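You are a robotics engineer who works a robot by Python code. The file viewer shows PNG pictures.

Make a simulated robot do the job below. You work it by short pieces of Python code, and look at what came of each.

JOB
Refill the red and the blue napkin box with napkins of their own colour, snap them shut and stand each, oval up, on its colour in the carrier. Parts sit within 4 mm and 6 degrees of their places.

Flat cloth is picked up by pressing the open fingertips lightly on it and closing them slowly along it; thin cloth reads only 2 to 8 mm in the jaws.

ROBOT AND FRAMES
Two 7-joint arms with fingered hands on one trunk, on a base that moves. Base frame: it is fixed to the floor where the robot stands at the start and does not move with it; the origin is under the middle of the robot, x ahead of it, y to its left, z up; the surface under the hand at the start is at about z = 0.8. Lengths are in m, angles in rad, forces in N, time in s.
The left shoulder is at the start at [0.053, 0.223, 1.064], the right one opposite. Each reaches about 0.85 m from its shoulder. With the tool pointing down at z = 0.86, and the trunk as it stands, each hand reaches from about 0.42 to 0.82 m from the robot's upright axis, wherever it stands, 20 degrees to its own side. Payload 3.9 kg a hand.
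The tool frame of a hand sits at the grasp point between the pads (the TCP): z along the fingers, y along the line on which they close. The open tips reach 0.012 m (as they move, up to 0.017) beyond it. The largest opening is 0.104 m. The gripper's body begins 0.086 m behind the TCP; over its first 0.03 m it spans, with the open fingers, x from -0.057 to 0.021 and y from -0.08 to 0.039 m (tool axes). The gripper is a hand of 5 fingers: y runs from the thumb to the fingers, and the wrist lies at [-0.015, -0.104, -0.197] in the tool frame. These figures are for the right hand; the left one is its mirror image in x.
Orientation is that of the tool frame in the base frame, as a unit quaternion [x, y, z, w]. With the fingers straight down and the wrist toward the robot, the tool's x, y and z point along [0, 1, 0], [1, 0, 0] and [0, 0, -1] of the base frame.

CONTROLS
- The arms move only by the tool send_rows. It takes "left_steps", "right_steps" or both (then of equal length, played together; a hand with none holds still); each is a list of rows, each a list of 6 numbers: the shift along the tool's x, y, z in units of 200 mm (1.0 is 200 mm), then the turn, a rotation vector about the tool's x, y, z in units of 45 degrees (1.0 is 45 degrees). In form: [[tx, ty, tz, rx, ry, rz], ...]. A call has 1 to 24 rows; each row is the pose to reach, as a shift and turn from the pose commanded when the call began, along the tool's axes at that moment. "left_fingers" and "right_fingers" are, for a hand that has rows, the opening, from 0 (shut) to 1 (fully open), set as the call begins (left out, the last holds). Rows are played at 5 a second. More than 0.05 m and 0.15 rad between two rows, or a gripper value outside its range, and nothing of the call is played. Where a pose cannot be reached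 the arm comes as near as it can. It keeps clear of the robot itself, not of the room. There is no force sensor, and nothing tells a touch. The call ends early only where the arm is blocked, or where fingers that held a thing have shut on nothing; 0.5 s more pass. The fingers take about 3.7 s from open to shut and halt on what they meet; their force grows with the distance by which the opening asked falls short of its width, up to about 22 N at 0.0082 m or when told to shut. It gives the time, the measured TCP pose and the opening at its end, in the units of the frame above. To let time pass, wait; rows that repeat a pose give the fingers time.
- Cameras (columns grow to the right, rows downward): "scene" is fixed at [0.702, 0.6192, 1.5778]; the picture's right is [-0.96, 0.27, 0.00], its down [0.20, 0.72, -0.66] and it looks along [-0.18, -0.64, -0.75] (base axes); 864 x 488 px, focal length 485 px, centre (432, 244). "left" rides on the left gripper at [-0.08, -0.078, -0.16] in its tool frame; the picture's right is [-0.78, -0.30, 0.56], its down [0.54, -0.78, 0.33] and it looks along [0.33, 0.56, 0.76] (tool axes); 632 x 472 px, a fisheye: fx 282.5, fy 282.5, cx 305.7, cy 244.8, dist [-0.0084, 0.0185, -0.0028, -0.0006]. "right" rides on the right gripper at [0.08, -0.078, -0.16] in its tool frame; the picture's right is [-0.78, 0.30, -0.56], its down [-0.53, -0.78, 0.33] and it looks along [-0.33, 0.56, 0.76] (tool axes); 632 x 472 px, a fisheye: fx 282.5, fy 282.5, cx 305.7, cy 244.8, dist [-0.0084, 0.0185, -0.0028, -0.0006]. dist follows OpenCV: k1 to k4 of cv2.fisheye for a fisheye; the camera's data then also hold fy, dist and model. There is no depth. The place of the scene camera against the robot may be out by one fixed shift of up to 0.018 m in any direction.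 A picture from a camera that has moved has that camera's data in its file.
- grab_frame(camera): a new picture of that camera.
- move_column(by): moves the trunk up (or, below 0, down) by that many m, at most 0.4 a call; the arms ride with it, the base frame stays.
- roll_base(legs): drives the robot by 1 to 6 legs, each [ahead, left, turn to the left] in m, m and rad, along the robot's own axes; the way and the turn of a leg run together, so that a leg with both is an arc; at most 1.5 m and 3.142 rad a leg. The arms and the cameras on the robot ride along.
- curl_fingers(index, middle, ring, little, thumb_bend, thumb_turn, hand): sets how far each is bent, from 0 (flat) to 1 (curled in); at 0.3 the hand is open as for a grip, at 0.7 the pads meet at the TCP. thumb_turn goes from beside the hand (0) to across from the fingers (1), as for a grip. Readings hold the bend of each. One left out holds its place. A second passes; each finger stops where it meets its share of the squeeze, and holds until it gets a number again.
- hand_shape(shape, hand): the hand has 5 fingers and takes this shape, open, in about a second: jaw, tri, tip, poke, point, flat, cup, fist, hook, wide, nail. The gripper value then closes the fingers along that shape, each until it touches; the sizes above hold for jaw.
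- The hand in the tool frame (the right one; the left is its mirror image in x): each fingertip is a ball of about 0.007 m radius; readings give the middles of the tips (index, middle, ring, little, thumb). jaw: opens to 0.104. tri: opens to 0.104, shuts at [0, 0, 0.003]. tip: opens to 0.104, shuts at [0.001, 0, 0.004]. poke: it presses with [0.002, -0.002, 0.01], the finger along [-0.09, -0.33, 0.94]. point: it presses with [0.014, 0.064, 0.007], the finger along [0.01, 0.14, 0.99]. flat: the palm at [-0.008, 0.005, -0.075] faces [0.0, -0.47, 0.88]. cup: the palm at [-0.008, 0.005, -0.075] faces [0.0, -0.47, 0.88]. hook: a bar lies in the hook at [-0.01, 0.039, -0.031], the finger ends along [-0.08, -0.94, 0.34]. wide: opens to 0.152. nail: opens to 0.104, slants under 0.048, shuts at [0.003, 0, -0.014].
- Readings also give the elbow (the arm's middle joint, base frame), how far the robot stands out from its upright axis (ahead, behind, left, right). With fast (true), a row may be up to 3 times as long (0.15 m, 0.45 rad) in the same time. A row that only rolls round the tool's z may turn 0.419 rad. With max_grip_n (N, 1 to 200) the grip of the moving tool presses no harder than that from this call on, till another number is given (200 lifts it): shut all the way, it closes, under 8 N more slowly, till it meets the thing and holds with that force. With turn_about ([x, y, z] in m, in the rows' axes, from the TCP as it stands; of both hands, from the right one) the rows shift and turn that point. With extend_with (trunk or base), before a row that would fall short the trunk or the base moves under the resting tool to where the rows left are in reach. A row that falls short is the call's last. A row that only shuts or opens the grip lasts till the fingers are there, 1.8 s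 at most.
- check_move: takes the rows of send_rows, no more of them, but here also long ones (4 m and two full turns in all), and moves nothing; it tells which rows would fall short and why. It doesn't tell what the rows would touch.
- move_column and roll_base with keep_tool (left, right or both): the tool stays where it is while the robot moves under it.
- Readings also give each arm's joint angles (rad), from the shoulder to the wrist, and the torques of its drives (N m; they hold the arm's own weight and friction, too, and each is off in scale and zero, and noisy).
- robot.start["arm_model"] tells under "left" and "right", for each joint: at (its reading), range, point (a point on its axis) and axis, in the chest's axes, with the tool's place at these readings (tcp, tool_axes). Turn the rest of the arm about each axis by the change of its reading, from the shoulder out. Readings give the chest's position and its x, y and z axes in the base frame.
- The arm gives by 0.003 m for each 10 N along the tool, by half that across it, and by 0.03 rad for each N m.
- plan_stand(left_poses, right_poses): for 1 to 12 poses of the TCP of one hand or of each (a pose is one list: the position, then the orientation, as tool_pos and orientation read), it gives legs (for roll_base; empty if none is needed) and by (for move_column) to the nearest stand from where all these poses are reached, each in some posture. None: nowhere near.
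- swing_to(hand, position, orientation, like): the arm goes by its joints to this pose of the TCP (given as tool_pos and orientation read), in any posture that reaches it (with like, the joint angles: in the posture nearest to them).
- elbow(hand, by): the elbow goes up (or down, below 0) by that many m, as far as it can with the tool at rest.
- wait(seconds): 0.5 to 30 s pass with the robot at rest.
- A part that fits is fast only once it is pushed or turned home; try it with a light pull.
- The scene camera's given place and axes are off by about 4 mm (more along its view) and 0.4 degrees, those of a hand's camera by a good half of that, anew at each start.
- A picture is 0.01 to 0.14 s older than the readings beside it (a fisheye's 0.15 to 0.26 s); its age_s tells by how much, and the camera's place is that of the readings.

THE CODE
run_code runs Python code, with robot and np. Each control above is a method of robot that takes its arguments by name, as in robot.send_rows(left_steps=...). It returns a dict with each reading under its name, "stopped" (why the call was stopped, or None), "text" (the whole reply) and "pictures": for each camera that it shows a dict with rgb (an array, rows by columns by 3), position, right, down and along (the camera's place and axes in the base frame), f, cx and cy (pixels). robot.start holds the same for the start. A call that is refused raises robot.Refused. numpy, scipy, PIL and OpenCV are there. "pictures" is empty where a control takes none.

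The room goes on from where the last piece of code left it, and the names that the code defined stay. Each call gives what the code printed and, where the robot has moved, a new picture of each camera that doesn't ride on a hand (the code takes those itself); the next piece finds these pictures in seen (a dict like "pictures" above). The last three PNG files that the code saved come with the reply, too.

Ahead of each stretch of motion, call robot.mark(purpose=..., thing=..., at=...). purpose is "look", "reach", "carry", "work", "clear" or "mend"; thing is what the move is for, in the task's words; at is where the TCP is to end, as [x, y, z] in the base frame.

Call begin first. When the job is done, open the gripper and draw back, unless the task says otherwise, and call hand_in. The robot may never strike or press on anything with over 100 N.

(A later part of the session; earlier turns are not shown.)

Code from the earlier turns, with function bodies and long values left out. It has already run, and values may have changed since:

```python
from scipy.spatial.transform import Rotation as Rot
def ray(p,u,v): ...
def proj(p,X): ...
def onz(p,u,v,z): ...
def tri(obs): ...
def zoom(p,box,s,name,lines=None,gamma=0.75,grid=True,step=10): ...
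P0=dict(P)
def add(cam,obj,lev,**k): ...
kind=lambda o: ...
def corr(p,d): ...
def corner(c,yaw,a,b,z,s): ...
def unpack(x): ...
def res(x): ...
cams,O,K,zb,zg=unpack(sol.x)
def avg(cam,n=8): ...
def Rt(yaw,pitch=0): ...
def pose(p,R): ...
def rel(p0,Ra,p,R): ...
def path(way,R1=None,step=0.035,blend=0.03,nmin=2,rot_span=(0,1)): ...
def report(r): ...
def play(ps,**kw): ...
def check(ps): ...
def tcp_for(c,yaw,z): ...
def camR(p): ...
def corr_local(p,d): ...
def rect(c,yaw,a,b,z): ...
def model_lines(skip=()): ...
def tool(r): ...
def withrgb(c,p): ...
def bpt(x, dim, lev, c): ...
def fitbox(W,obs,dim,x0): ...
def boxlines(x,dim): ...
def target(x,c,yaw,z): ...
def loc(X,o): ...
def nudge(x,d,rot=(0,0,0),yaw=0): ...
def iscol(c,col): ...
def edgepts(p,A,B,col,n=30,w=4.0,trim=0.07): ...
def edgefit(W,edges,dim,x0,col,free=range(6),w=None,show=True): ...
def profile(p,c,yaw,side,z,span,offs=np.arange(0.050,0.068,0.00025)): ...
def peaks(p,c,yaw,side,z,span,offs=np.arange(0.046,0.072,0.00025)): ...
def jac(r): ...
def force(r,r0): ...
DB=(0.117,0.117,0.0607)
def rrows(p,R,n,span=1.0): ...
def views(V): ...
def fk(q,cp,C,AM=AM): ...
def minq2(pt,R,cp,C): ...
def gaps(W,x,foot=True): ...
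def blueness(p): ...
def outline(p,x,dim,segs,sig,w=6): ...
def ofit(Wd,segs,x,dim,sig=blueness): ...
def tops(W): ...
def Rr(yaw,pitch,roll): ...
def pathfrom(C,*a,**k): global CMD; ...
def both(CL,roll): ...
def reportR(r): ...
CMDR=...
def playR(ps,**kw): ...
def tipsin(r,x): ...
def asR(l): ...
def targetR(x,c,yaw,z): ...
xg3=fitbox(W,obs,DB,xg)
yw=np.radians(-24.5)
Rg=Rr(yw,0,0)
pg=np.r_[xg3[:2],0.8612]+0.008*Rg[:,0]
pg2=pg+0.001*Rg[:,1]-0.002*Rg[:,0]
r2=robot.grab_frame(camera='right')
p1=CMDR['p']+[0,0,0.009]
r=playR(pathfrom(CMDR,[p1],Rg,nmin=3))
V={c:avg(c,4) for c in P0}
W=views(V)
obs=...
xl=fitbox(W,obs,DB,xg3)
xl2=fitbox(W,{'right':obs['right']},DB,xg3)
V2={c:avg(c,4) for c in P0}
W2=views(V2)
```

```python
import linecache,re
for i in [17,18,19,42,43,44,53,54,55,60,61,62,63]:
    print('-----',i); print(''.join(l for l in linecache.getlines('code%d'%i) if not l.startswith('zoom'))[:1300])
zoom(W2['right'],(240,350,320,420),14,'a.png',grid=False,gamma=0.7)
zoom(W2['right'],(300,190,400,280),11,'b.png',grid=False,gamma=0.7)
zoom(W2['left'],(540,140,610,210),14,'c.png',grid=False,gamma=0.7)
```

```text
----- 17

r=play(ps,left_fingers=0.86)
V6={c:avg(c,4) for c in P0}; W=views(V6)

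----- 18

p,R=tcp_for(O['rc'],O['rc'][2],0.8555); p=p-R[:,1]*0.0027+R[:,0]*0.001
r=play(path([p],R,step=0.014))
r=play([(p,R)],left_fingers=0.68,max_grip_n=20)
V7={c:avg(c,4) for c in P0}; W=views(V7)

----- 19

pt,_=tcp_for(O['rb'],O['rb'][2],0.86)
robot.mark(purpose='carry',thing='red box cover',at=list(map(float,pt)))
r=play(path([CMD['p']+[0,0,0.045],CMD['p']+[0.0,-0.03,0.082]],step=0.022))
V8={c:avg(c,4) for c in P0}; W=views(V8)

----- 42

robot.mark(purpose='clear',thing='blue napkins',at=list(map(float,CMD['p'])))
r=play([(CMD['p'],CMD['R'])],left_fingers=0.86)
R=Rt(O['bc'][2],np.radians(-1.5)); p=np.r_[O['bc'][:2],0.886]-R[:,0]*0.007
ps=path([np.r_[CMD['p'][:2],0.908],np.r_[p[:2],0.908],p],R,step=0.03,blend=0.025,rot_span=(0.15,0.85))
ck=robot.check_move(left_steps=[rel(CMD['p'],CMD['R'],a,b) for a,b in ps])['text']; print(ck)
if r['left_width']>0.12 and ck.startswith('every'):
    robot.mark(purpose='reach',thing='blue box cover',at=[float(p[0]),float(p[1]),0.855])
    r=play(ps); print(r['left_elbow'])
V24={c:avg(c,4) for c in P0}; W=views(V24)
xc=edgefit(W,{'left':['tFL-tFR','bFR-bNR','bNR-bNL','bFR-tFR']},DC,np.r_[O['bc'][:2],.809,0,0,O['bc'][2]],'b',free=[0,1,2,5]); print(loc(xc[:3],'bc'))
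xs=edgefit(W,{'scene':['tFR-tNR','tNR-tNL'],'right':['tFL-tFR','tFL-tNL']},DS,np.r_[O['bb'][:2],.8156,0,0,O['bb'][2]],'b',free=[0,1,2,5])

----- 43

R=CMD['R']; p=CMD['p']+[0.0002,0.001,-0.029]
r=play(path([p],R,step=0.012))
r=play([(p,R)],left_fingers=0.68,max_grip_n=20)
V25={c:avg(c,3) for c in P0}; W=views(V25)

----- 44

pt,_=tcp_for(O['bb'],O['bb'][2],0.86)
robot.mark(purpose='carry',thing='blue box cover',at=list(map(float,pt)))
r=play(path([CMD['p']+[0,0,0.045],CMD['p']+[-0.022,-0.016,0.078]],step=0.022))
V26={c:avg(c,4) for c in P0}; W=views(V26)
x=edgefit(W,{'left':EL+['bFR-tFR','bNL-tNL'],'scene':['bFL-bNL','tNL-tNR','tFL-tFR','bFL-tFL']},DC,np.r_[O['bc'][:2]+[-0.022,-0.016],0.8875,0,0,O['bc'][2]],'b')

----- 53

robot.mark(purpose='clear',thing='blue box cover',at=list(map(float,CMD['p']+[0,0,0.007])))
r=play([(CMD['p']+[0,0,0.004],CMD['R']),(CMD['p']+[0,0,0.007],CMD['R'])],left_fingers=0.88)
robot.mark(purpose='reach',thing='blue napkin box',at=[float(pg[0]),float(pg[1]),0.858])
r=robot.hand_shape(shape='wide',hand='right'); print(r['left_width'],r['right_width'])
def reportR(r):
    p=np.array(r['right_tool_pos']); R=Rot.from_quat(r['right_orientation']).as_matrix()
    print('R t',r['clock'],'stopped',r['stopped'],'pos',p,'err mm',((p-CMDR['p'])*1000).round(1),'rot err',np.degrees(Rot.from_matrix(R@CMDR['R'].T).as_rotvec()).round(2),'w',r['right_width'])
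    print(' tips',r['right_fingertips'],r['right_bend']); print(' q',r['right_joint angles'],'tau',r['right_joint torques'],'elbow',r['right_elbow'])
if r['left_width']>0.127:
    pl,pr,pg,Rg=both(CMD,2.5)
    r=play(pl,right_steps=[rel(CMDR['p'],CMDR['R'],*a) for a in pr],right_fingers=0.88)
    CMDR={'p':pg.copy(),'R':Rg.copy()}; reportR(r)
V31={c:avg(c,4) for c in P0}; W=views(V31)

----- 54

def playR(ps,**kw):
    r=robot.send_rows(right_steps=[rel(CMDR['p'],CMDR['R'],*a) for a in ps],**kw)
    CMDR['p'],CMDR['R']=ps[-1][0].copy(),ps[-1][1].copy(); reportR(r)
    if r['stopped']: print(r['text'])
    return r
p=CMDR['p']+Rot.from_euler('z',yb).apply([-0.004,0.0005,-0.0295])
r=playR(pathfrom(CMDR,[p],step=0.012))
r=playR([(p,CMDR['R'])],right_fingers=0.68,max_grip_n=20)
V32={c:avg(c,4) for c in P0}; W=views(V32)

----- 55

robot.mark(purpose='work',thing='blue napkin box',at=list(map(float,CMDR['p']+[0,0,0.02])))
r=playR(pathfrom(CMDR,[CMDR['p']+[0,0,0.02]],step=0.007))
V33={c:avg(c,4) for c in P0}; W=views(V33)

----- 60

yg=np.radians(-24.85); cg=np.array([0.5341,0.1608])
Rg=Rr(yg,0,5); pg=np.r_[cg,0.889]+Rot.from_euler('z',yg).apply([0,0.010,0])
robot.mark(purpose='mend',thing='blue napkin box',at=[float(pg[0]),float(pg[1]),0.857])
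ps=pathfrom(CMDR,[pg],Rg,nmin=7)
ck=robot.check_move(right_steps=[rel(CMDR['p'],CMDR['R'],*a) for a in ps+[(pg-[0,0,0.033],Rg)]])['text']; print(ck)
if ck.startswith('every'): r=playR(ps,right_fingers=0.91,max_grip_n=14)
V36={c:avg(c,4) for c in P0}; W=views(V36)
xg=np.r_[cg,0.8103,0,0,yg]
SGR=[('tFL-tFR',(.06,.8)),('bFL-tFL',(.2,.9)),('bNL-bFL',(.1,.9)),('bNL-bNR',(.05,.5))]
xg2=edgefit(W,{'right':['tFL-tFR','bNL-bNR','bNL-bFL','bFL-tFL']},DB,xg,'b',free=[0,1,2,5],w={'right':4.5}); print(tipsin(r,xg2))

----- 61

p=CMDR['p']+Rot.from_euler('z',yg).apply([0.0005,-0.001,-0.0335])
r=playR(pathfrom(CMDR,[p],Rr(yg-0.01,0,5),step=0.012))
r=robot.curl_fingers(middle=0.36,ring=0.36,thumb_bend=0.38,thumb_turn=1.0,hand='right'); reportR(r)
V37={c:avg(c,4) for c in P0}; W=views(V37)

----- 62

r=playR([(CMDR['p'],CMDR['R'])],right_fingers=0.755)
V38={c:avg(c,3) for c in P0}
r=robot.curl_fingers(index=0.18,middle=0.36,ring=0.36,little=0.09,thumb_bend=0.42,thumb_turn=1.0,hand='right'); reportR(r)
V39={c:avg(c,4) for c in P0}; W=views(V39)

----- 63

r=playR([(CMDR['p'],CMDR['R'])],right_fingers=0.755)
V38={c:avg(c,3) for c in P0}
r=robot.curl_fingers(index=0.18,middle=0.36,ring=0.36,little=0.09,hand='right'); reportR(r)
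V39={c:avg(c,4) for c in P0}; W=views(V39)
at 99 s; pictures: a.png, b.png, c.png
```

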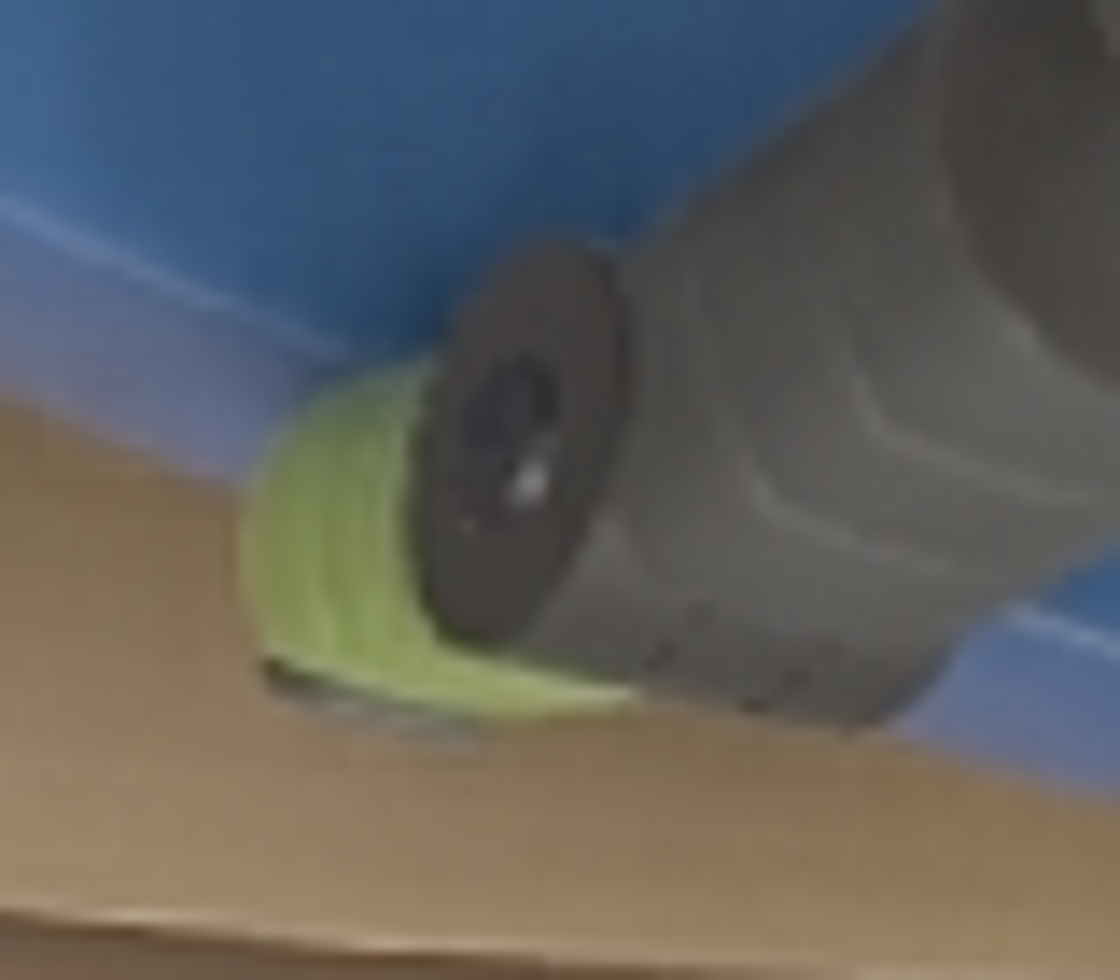

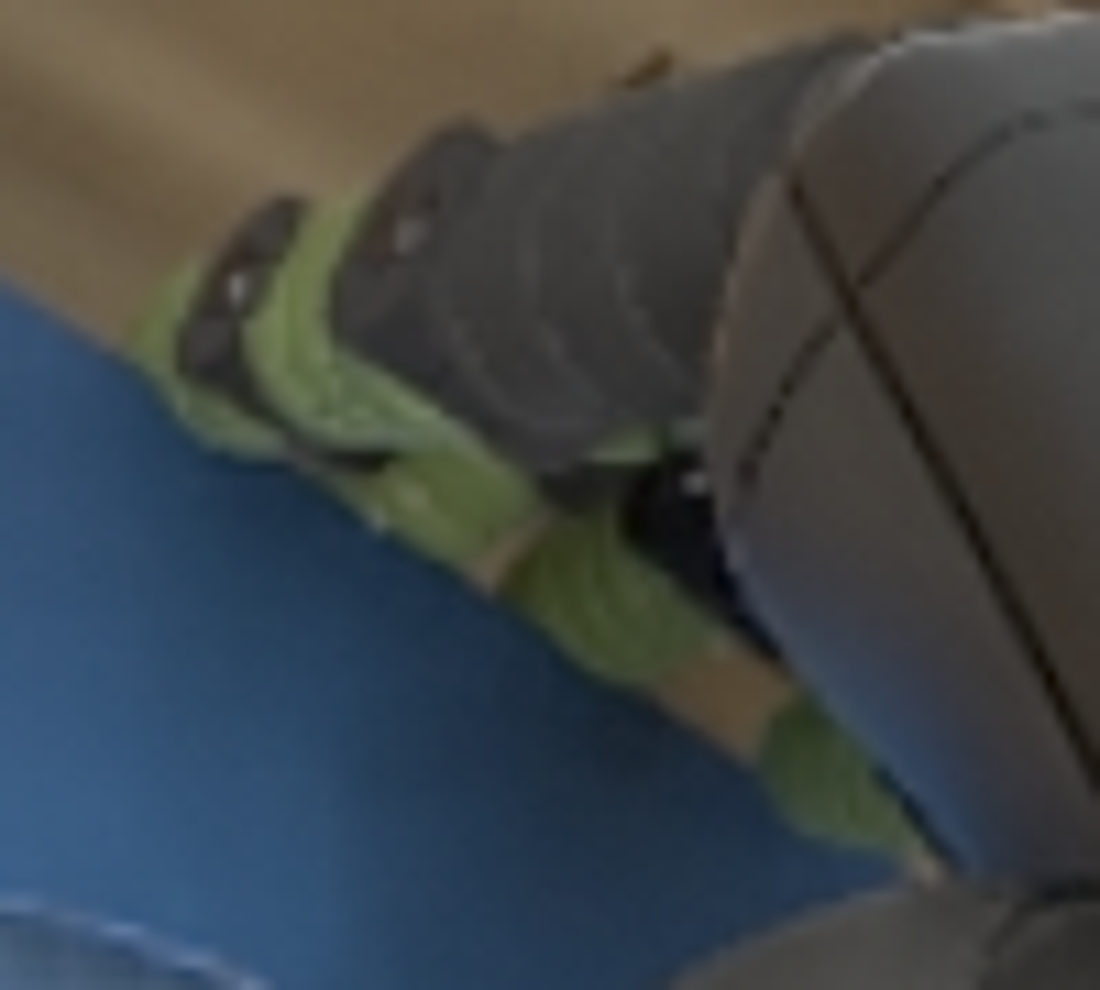

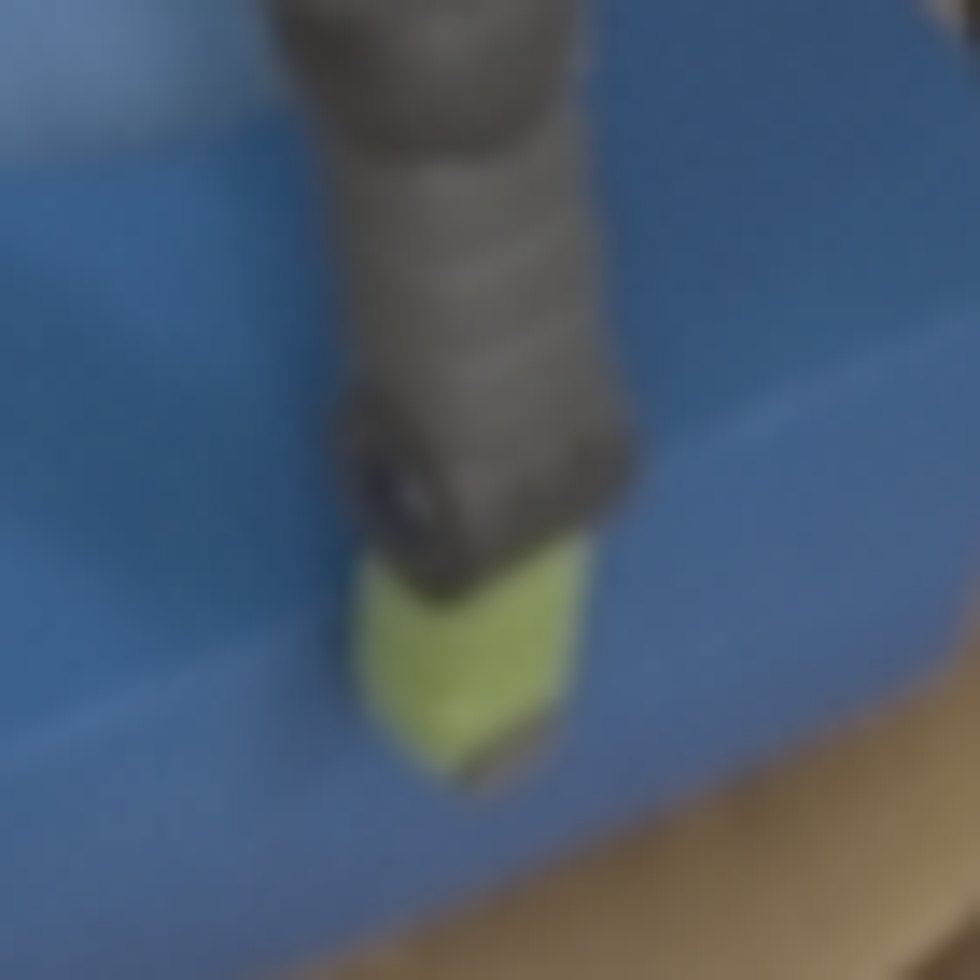

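```python
for a in [0,4,7]:
    Rn=Rr(np.radians(-24.8+a),0,5); pn=np.r_[0.5298,0.1612,0.8575]+0.010*Rn[:,0]*[1,1,0]
    Rf=Rr(np.radians(-9.6+a),0,5); pf=np.r_[O['bl'][:2],0.8565]+0.010*Rf[:,0]*[1,1,0]
    rows=[(pn,Rn),(pn+[0,0,0.04],Rn),(np.array([0.50,-0.1,0.90]),Rf),(np.array([0.50,-0.31,0.90]),Rf),(pf+[0,0,0.03],Rf),(pf,Rf)]
    print(a,robot.check_move(right_steps=[rel(CMDR['p'],CMDR['R'],*b) for b in rows])['text'][:400])
print([j['range'] for j in robot.start['arm_model']['right']['joints']] if 'joints' in robot.start['arm_model']['right'] else robot.start['arm_model']['right'])
```

```text
0 every row is in reach
right fingertips at the last pose, as now bent (base frame): [[0.698, -0.314, 0.857], [0.695, -0.331, 0.853], [0.691, -0.348, 0.857], [0.679, -0.363, 0.87], [0.57, -0.3, 0.858]]
4 every row is in reach
right fingertips at the last pose, as now bent (base frame): [[0.697, -0.309, 0.857], [0.696, -0.327, 0.853], [0.693, -0.344, 0.857], [0.682, -0.36, 0.87], [0.569, -0.304, 0.858]]
7 every row is in reach
right fingertips at the last pose, as now bent (base frame): [[0.697, -0.306, 0.857], [0.696, -0.324, 0.853], [0.694, -0.341, 0.857], [0.684, -0.357, 0.87], [0.568, -0.307, 0.858]]
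{'at': [2.12616, 0.96639, -1.46695, 2.12337, 1.40516, -1.56155, 1.15052], 'range': [[-1.15192, 2.96706], [-0.40143, 2.56563], [-2.56563, 2.56563], [0.03491, 2.51327], [-2.86234, 2.86234], [-2.00713, 2.00713], [-3.00197, 3.00197]], 'point': [[0.038, -0.1532, 0.0005], [0.038, -0.2227, 0.0005], [0.0854, -0.3036, 0.03], [0.2088, -0.4809, 0.1094], [0.2519, -0.4007, 0.1476], [0.3119, -0.2129, 0.2063], [0.3513, -0.2129, 0.1679]], 'axis': [[0.0, -1.0, 0.0003], [0.5287, -0.0003, -0.8488], [0.4823, -0.8228, 0.3007], [-0.5983, -0.0586, 0.7991], [0.2916, 0.913, 0.2853], [0.6375, -0.4078, 0.6537], [0.7158, -0.0002, -0.6983]], 'slides': [False, False, False, False, False, False, False], 'tcp': [0.445, -0.198, 0.0271], 'tool_axes': [[0.0001, 1.0, -0.0002], [0.9885, 0.0, 0.1515], [0.1515, -0.0002, -0.9885]]}
at 99 s; pictures: scene
```

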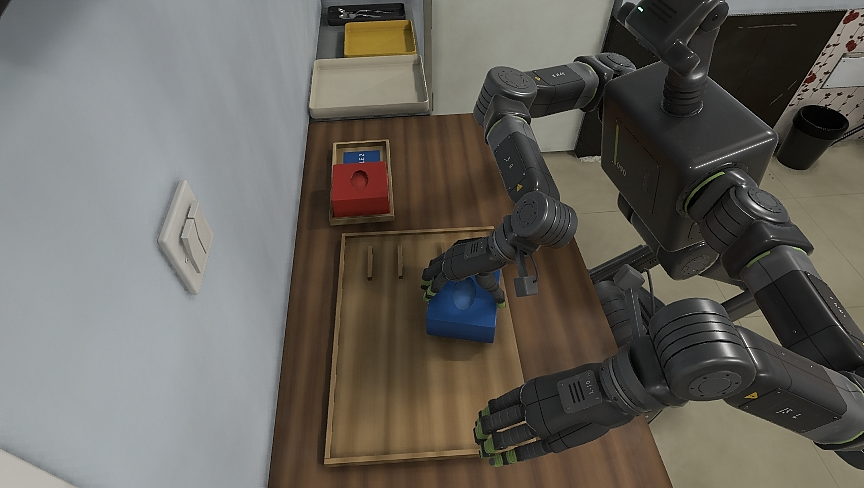

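```python
p1=CMDR['p']+[0,0,-0.0075]
robot.mark(purpose='mend',thing='blue napkin box',at=[float(v) for v in p1])
r=playR(pathfrom(CMDR,[p1],Rr(yw,0,5),nmin=3))
r=robot.curl_fingers(index=0.18,middle=0.245,ring=0.235,little=0.09,hand='right'); reportR(r)
V={c:avg(c,4) for c in P0}; W=views(V)
zoom(W['right'],(160,170,420,430),4,'a.png')
zoom(W['left'],(470,90,630,240),7,'c.png')
zoom(W['scene'],(410,260,520,360),10,'b.png')
```

```text
R t 99.6 stopped None pos [0.5351 0.1679 0.8659] err mm [0.7 1.8 3.2] rot err [-0.01 -0.32 -0.1 ] w 0.1083
 tips [[0.0068, 0.0628, 0.0005], [-0.0108, 0.0622, 0.003], [-0.028, 0.0621, -0.0019], [-0.0437, 0.052, -0.0164], [0.0, -0.0649, -0.0012]] [0.27, 0.28, 0.28, 0.35, 0.38, 0.97]
 q [2.054, -0.253, -1.616, 1.26, 1.178, -1.693, 1.932] tau [12.54, 1.94, 5.5, -1.75, -0.52, -0.03, 0.01] elbow [0.3811, -0.1251, 1.0666]
R t 100.9 stopped None pos [0.535  0.1672 0.8642] err mm [0.6 1.1 1.5] rot err [ 0.06 -0.   -0.09] w 0.1245
 tips [[0.0082, 0.0732, -0.0044], [-0.0112, 0.0691, 0.0014], [-0.028, 0.0701, -0.0041], [-0.0469, 0.0614, -0.022], [0.0019, -0.0648, -0.0014]] [0.19, 0.24, 0.23, 0.23, 0.06, 0.98]
 q [2.051, -0.253, -1.614, 1.257, 1.182, -1.693, 1.929] tau [13.99, 2.71, 6.11, -1.92, -0.86, -0.09, 0.01] elbow [0.3827, -0.1223, 1.0635]
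at 101 s; pictures: scene, a.png, c.png, b.png
```

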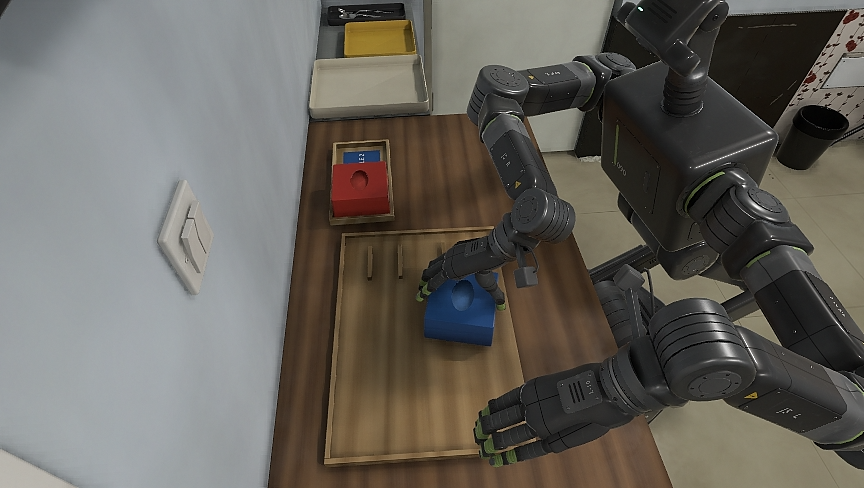

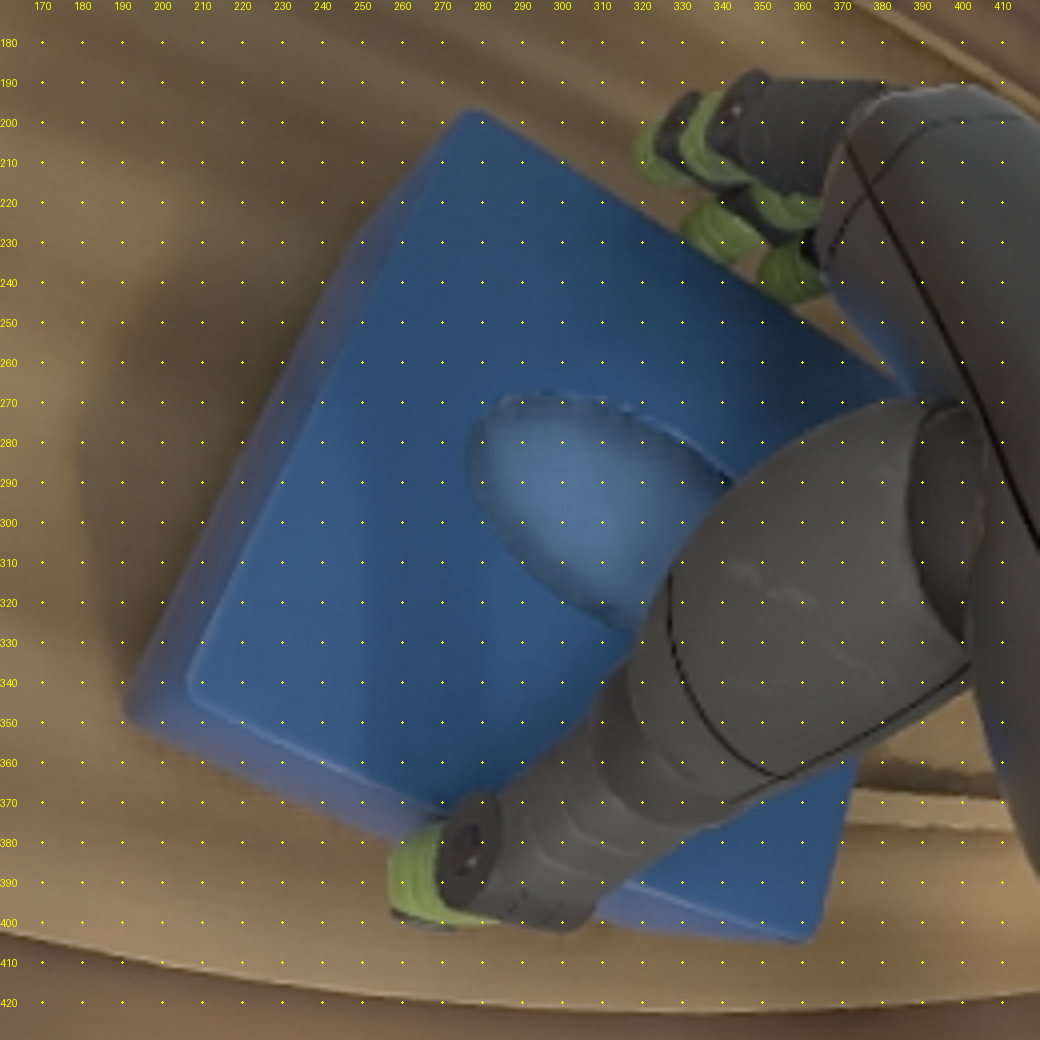

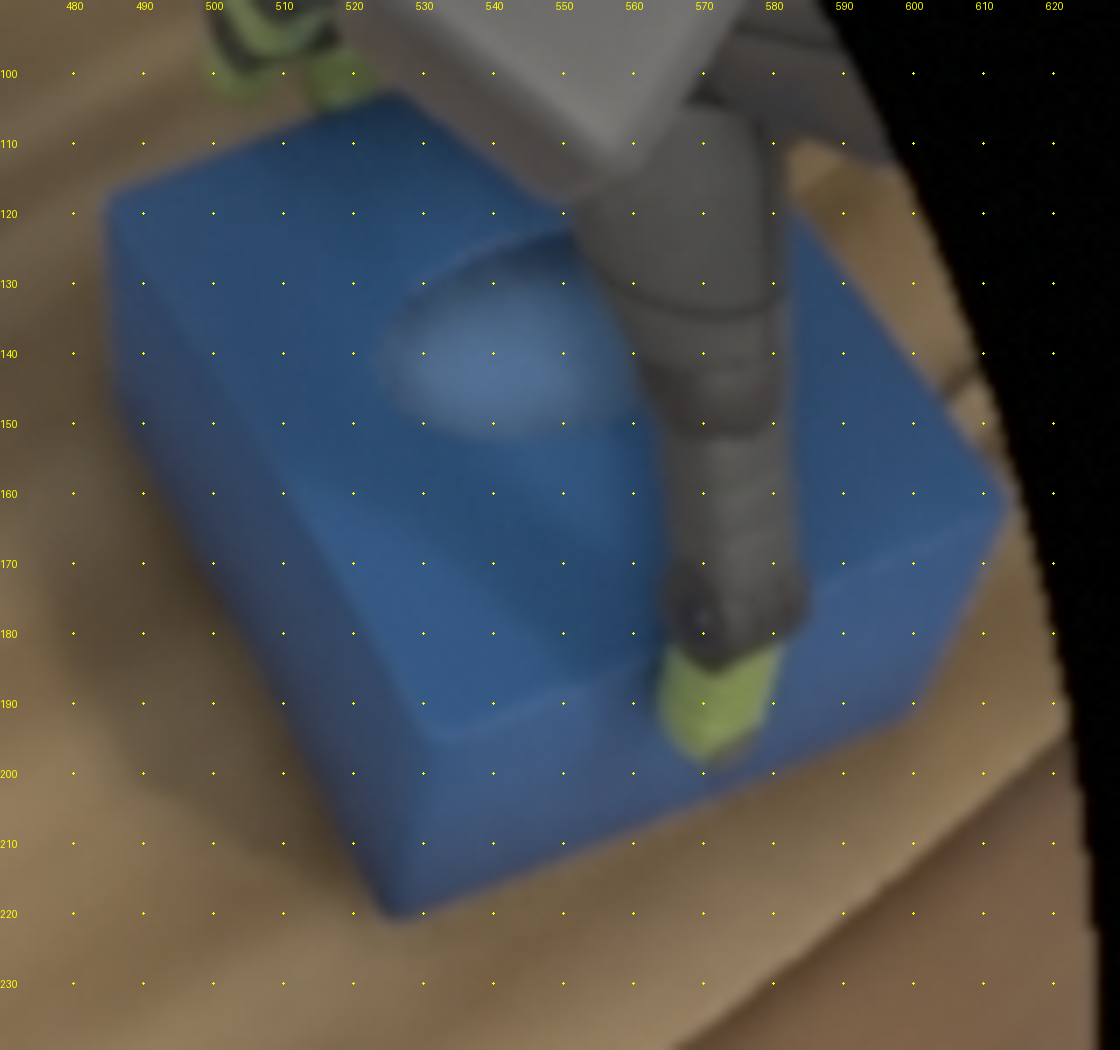

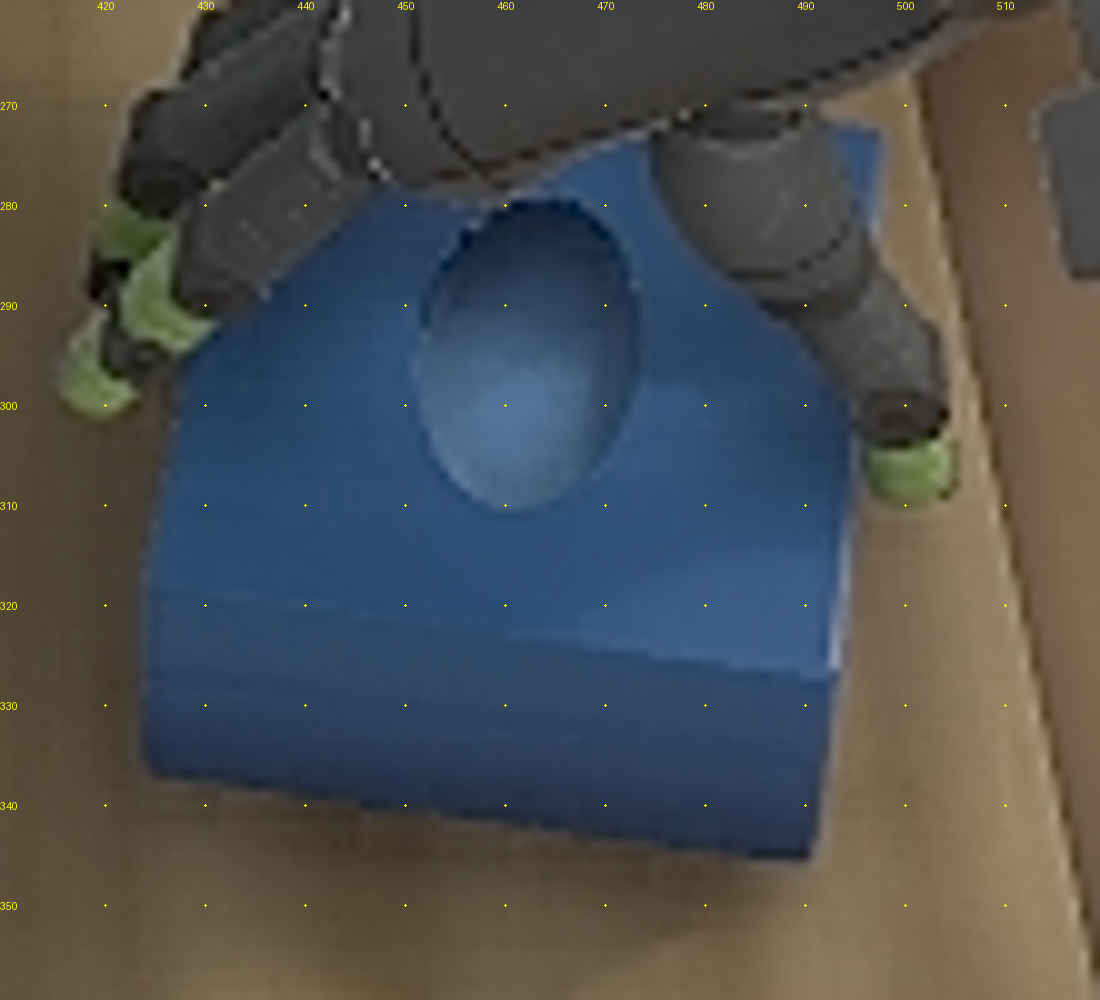

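```python
obs={'right':dict(tFL=(276.3,194.7),tNL=(204.7,343.3),tNR=(363,405.7),bNL=(189,349)),
'left':dict(tFL=(483.5,117.5),tNL=(531.3,196),tNR=(614,161),bNL=(525,221.7),bNR=(600,191.5)),
'scene':dict(tFL=(423.8,318.5),tNL=(493.7,327.3),tNR=(498,272.5),bNL=(490.8,346),bFL=(423.4,337))}
xg5=fitbox(W,obs,DB,xg3); print(tipsin(r,xg5))
ybx=Rot.from_rotvec(xg5[3:]).as_euler('ZYX')[0]
top=bpt(xg5,DB,'t','FL')/2+bpt(xg5,DB,'t','NR')/2; print('top centre',top)
Rn=Rr(ybx+np.radians(5),0,5)
pn=np.r_[top[:2],0.8565]+Rot.from_euler('z',ybx).apply([-0.0025,0.008,0])
fake=dict(right_tool_pos=pn+[0.0006,0.001,0.0013],right_orientation=Rot.from_matrix(Rn).as_quat(),right_fingertips=r['right_fingertips'])
print(pn,pn-CMDR['p']); print(tipsin(fake,xg5))
ps=pathfrom(CMDR,[pn],Rn,nmin=3)
print(robot.check_move(right_steps=[rel(CMDR['p'],CMDR['R'],*a) for a in ps])['text'])
```

```text
bottom centre [0.5321 0.1583 0.8107] yaw,pitch,roll [-24.31   0.97   1.02] rms 0.8
[ 0.8 -0.9  0.1 -0.3  1.3 -0.3  0.9 -0.9 -0.2  0.5  0.6  0.   1.4  1.3  0.2  0.6 -0.   0.3 -0.   1.   0.3  0.9  0.4  0.7  0.3  1.2  1.2  1.6]
[[ 71.2  17.7  -1.2]
 [ 67.1  -1.2  -8.4]
 [ 68.  -18.3  -4.1]
 [ 58.9 -38.4  12.3]
 [-66.7  12.3  -6.9]]
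top centre [0.5326 0.1569 0.8714]
[0.5336 0.1653 0.8565] [-0.0008 -0.0008 -0.0062]
[[ 70.   23.2  -7.7]
 [ 67.7   3.9 -14.9]
 [ 70.1 -13.1 -10.5]
 [ 63.  -33.8   5.9]
 [-66.9   5.  -13.2]]
every row is in reach
right fingertips at the last pose, as now bent (base frame): [[0.606, 0.149, 0.862], [0.596, 0.134, 0.854], [0.591, 0.117, 0.859], [0.575, 0.101, 0.875], [0.473, 0.189, 0.858]]
at 101 s; pictures: scene
```

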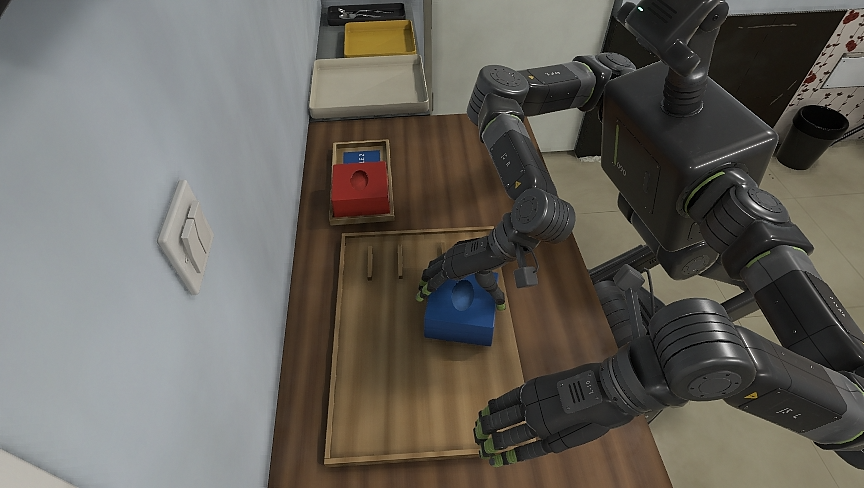

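```python
pn[2]=0.8577
robot.mark(purpose='mend',thing='blue napkin box',at=[float(v) for v in pn])
r=playR(pathfrom(CMDR,[pn],Rn,nmin=3))
r=robot.curl_fingers(index=0.14,middle=0.36,ring=0.37,hand='right'); reportR(r); print(tipsin(r,xg5))
V={c:avg(c,4) for c in P0}; W=views(V)
zoom(W['right'],(160,170,420,430),4,'a.png')
zoom(W['left'],(470,90,630,240),7,'c.png')
zoom(W['scene'],(410,260,520,360),10,'b.png')
```

```text
R t 102.1 stopped None pos [0.5342 0.1679 0.8588] err mm [0.6 2.6 1.1] rot err [-0.29  0.16  0.  ] w 0.1252
 tips [[0.0082, 0.0732, -0.0044], [-0.0112, 0.0691, 0.0014], [-0.028, 0.0701, -0.0041], [-0.0485, 0.0631, -0.0232], [0.0013, -0.0655, -0.0026]] [0.18, 0.24, 0.23, 0.2, 0.05, 0.97]
 q [2.039, -0.218, -1.618, 1.309, 1.161, -1.646, 1.871] tau [14.08, 2.39, 5.63, -2.14, -0.94, -0.09, -0.04] elbow [0.3914, -0.1322, 1.0623]
R t 103.0 stopped None pos [0.534  0.1658 0.8581] err mm [0.4 0.5 0.4] rot err [-0.34 -0.16 -0.01] w 0.1375
 tips [[0.0088, 0.0812, -0.0095], [-0.012, 0.0582, 0.0046], [-0.0276, 0.0565, 0.0006], [-0.0485, 0.0631, -0.0232], [0.0039, -0.0702, -0.0038]] [0.14, 0.3, 0.33, 0.2, 0.03, 0.95]
 q [2.04, -0.218, -1.62, 1.311, 1.159, -1.646, 1.871] tau [14.06, 0.99, 6.06, -1.35, -0.5, 0.02, -0.02] elbow [0.3884, -0.1318, 1.0619]
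[[ 77.8  23.6  -1.8]
 [ 56.9   1.9 -17.6]
 [ 56.6 -14.  -14.7]
 [ 64.6 -35.8   7.9]
 [-72.5   5.9 -10.8]]
at 103 s; pictures: scene, a.png, c.png, b.png
```

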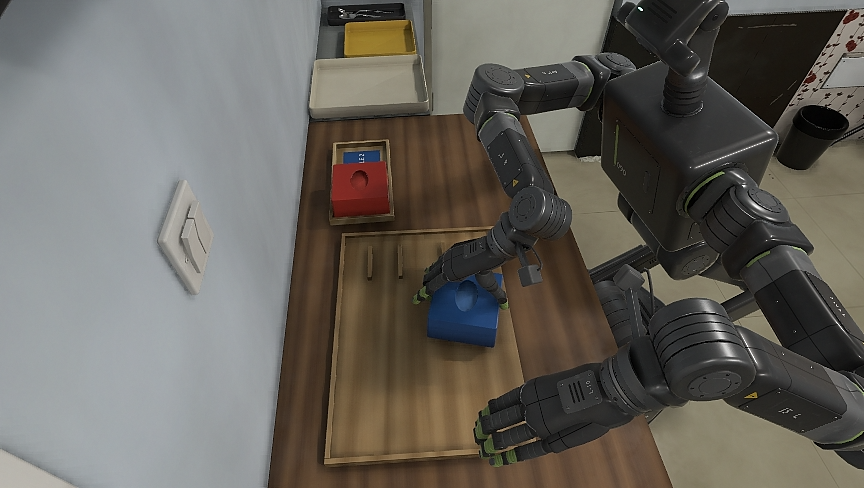

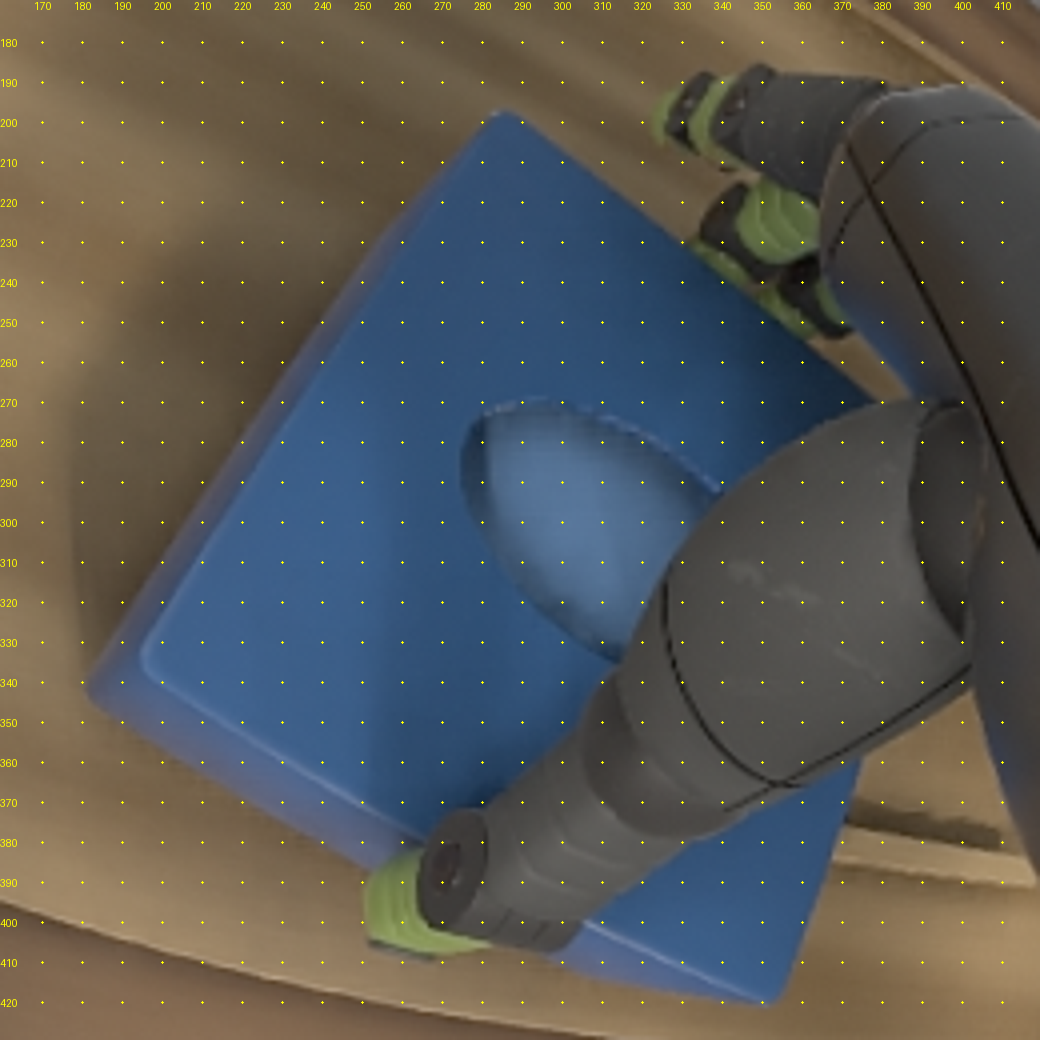

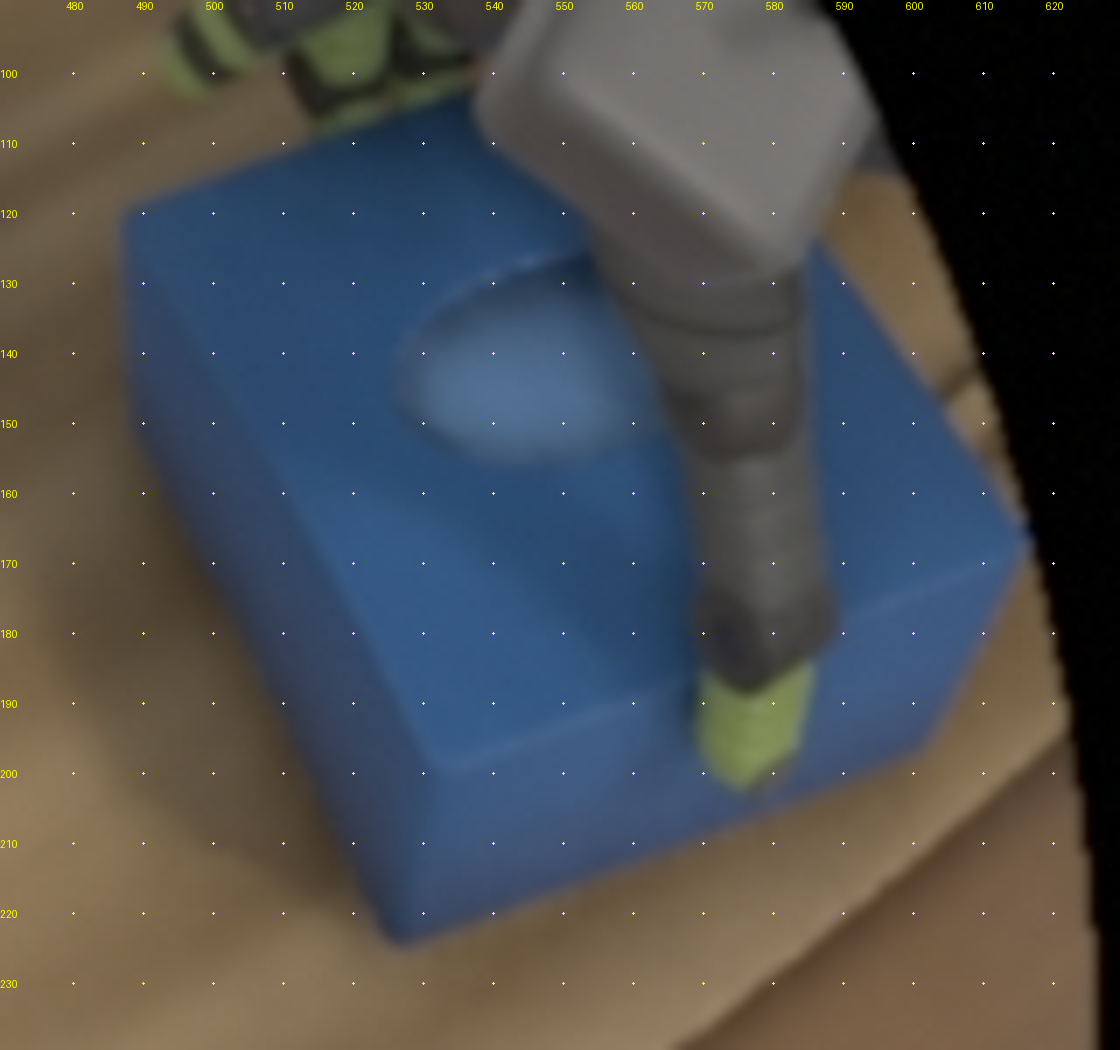

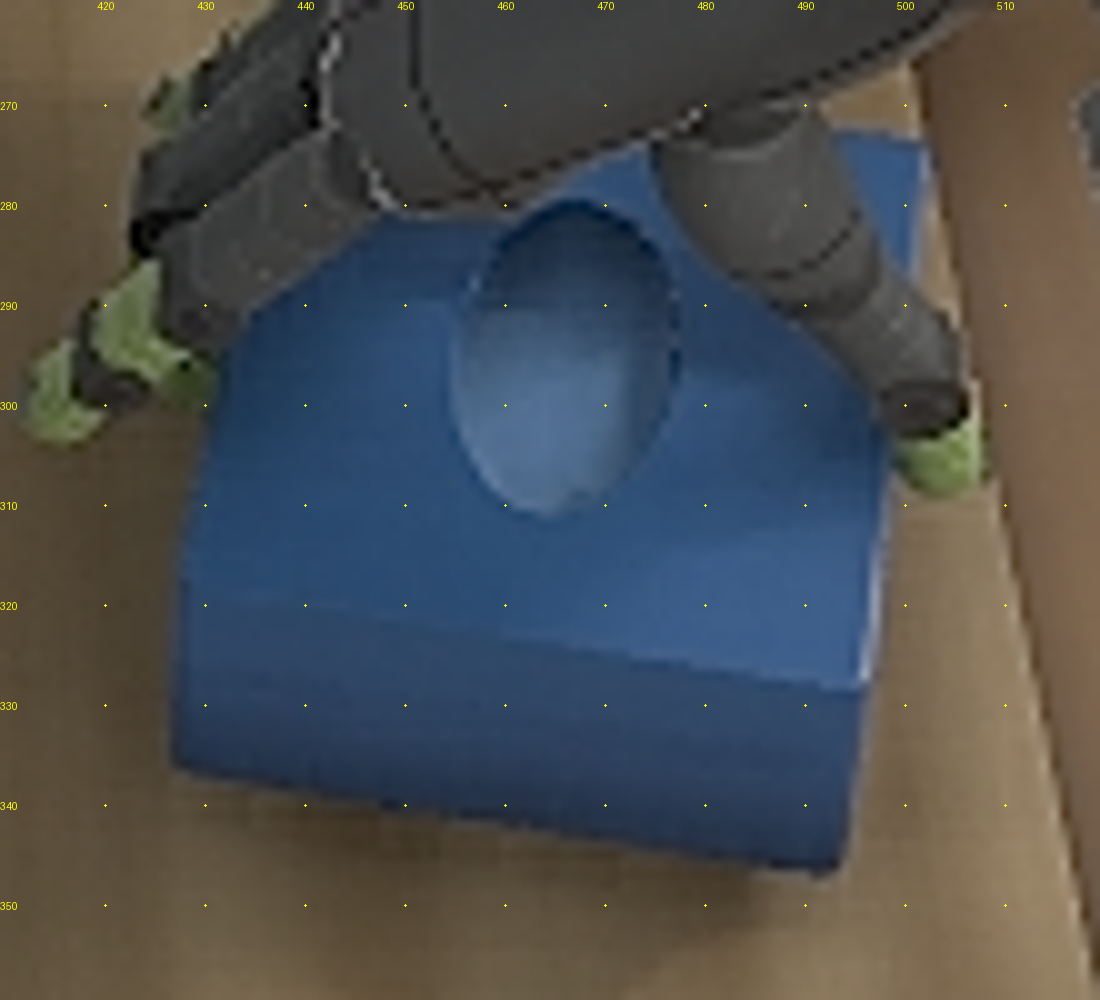

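```python
Vg=V; Wg=W; rg=r
og={'right':dict(tFL=(285,195.3),tNL=(193,336),tNR=(353.3,422),bNL=(179.5,343))}
xg6=fitbox(W,og,DB,xg5); print(tipsin(r,xg6))
p1=CMDR['p']+[0,0,0.010]
robot.mark(purpose='carry',thing='blue napkin box',at=[float(O['bl'][0]),float(O['bl'][1]+0.008),0.857])
r=playR(pathfrom(CMDR,[p1],Rn,nmin=3))
V={c:avg(c,4) for c in P0}; W=views(V)
zoom(W['right'],(160,170,420,430),4,'a.png')
zoom(W['left'],(470,90,630,240),7,'c.png')
zoom(W['scene'],(410,260,520,360),10,'b.png')
```

```text
bottom centre [0.5269 0.1612 0.8093] yaw,pitch,roll [-25.49   1.22   1.56] rms 0.16
[ 0.2  0.2 -0.2  0.1  0.1 -0.2 -0.1 -0.1]
[[ 82.9  25.6  -0.2]
 [ 62.6   3.2 -15.9]
 [ 62.5 -12.7 -12.8]
 [ 71.  -34.   10. ]
 [-66.9   4.6  -9.6]]
R t 104.2 stopped None pos [0.5334 0.1663 0.8691] err mm [-0.2  1.   1.4] rot err [0.19 0.08 0.01] w 0.1374
 tips [[0.0088, 0.0812, -0.0095], [-0.0124, 0.0537, 0.0051], [-0.0277, 0.0512, 0.0018], [-0.0482, 0.0643, -0.0242], [0.0039, -0.0702, -0.0038]] [0.14, 0.33, 0.36, 0.19, 0.05, 0.95]
 q [2.054, -0.213, -1.599, 1.311, 1.169, -1.656, 1.864] tau [12.82, 1.98, 5.9, -1.78, -0.63, -0.02, -0.14] elbow [0.388, -0.1323, 1.0671]
at 105 s; pictures: scene, a.png, c.png, b.png
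```

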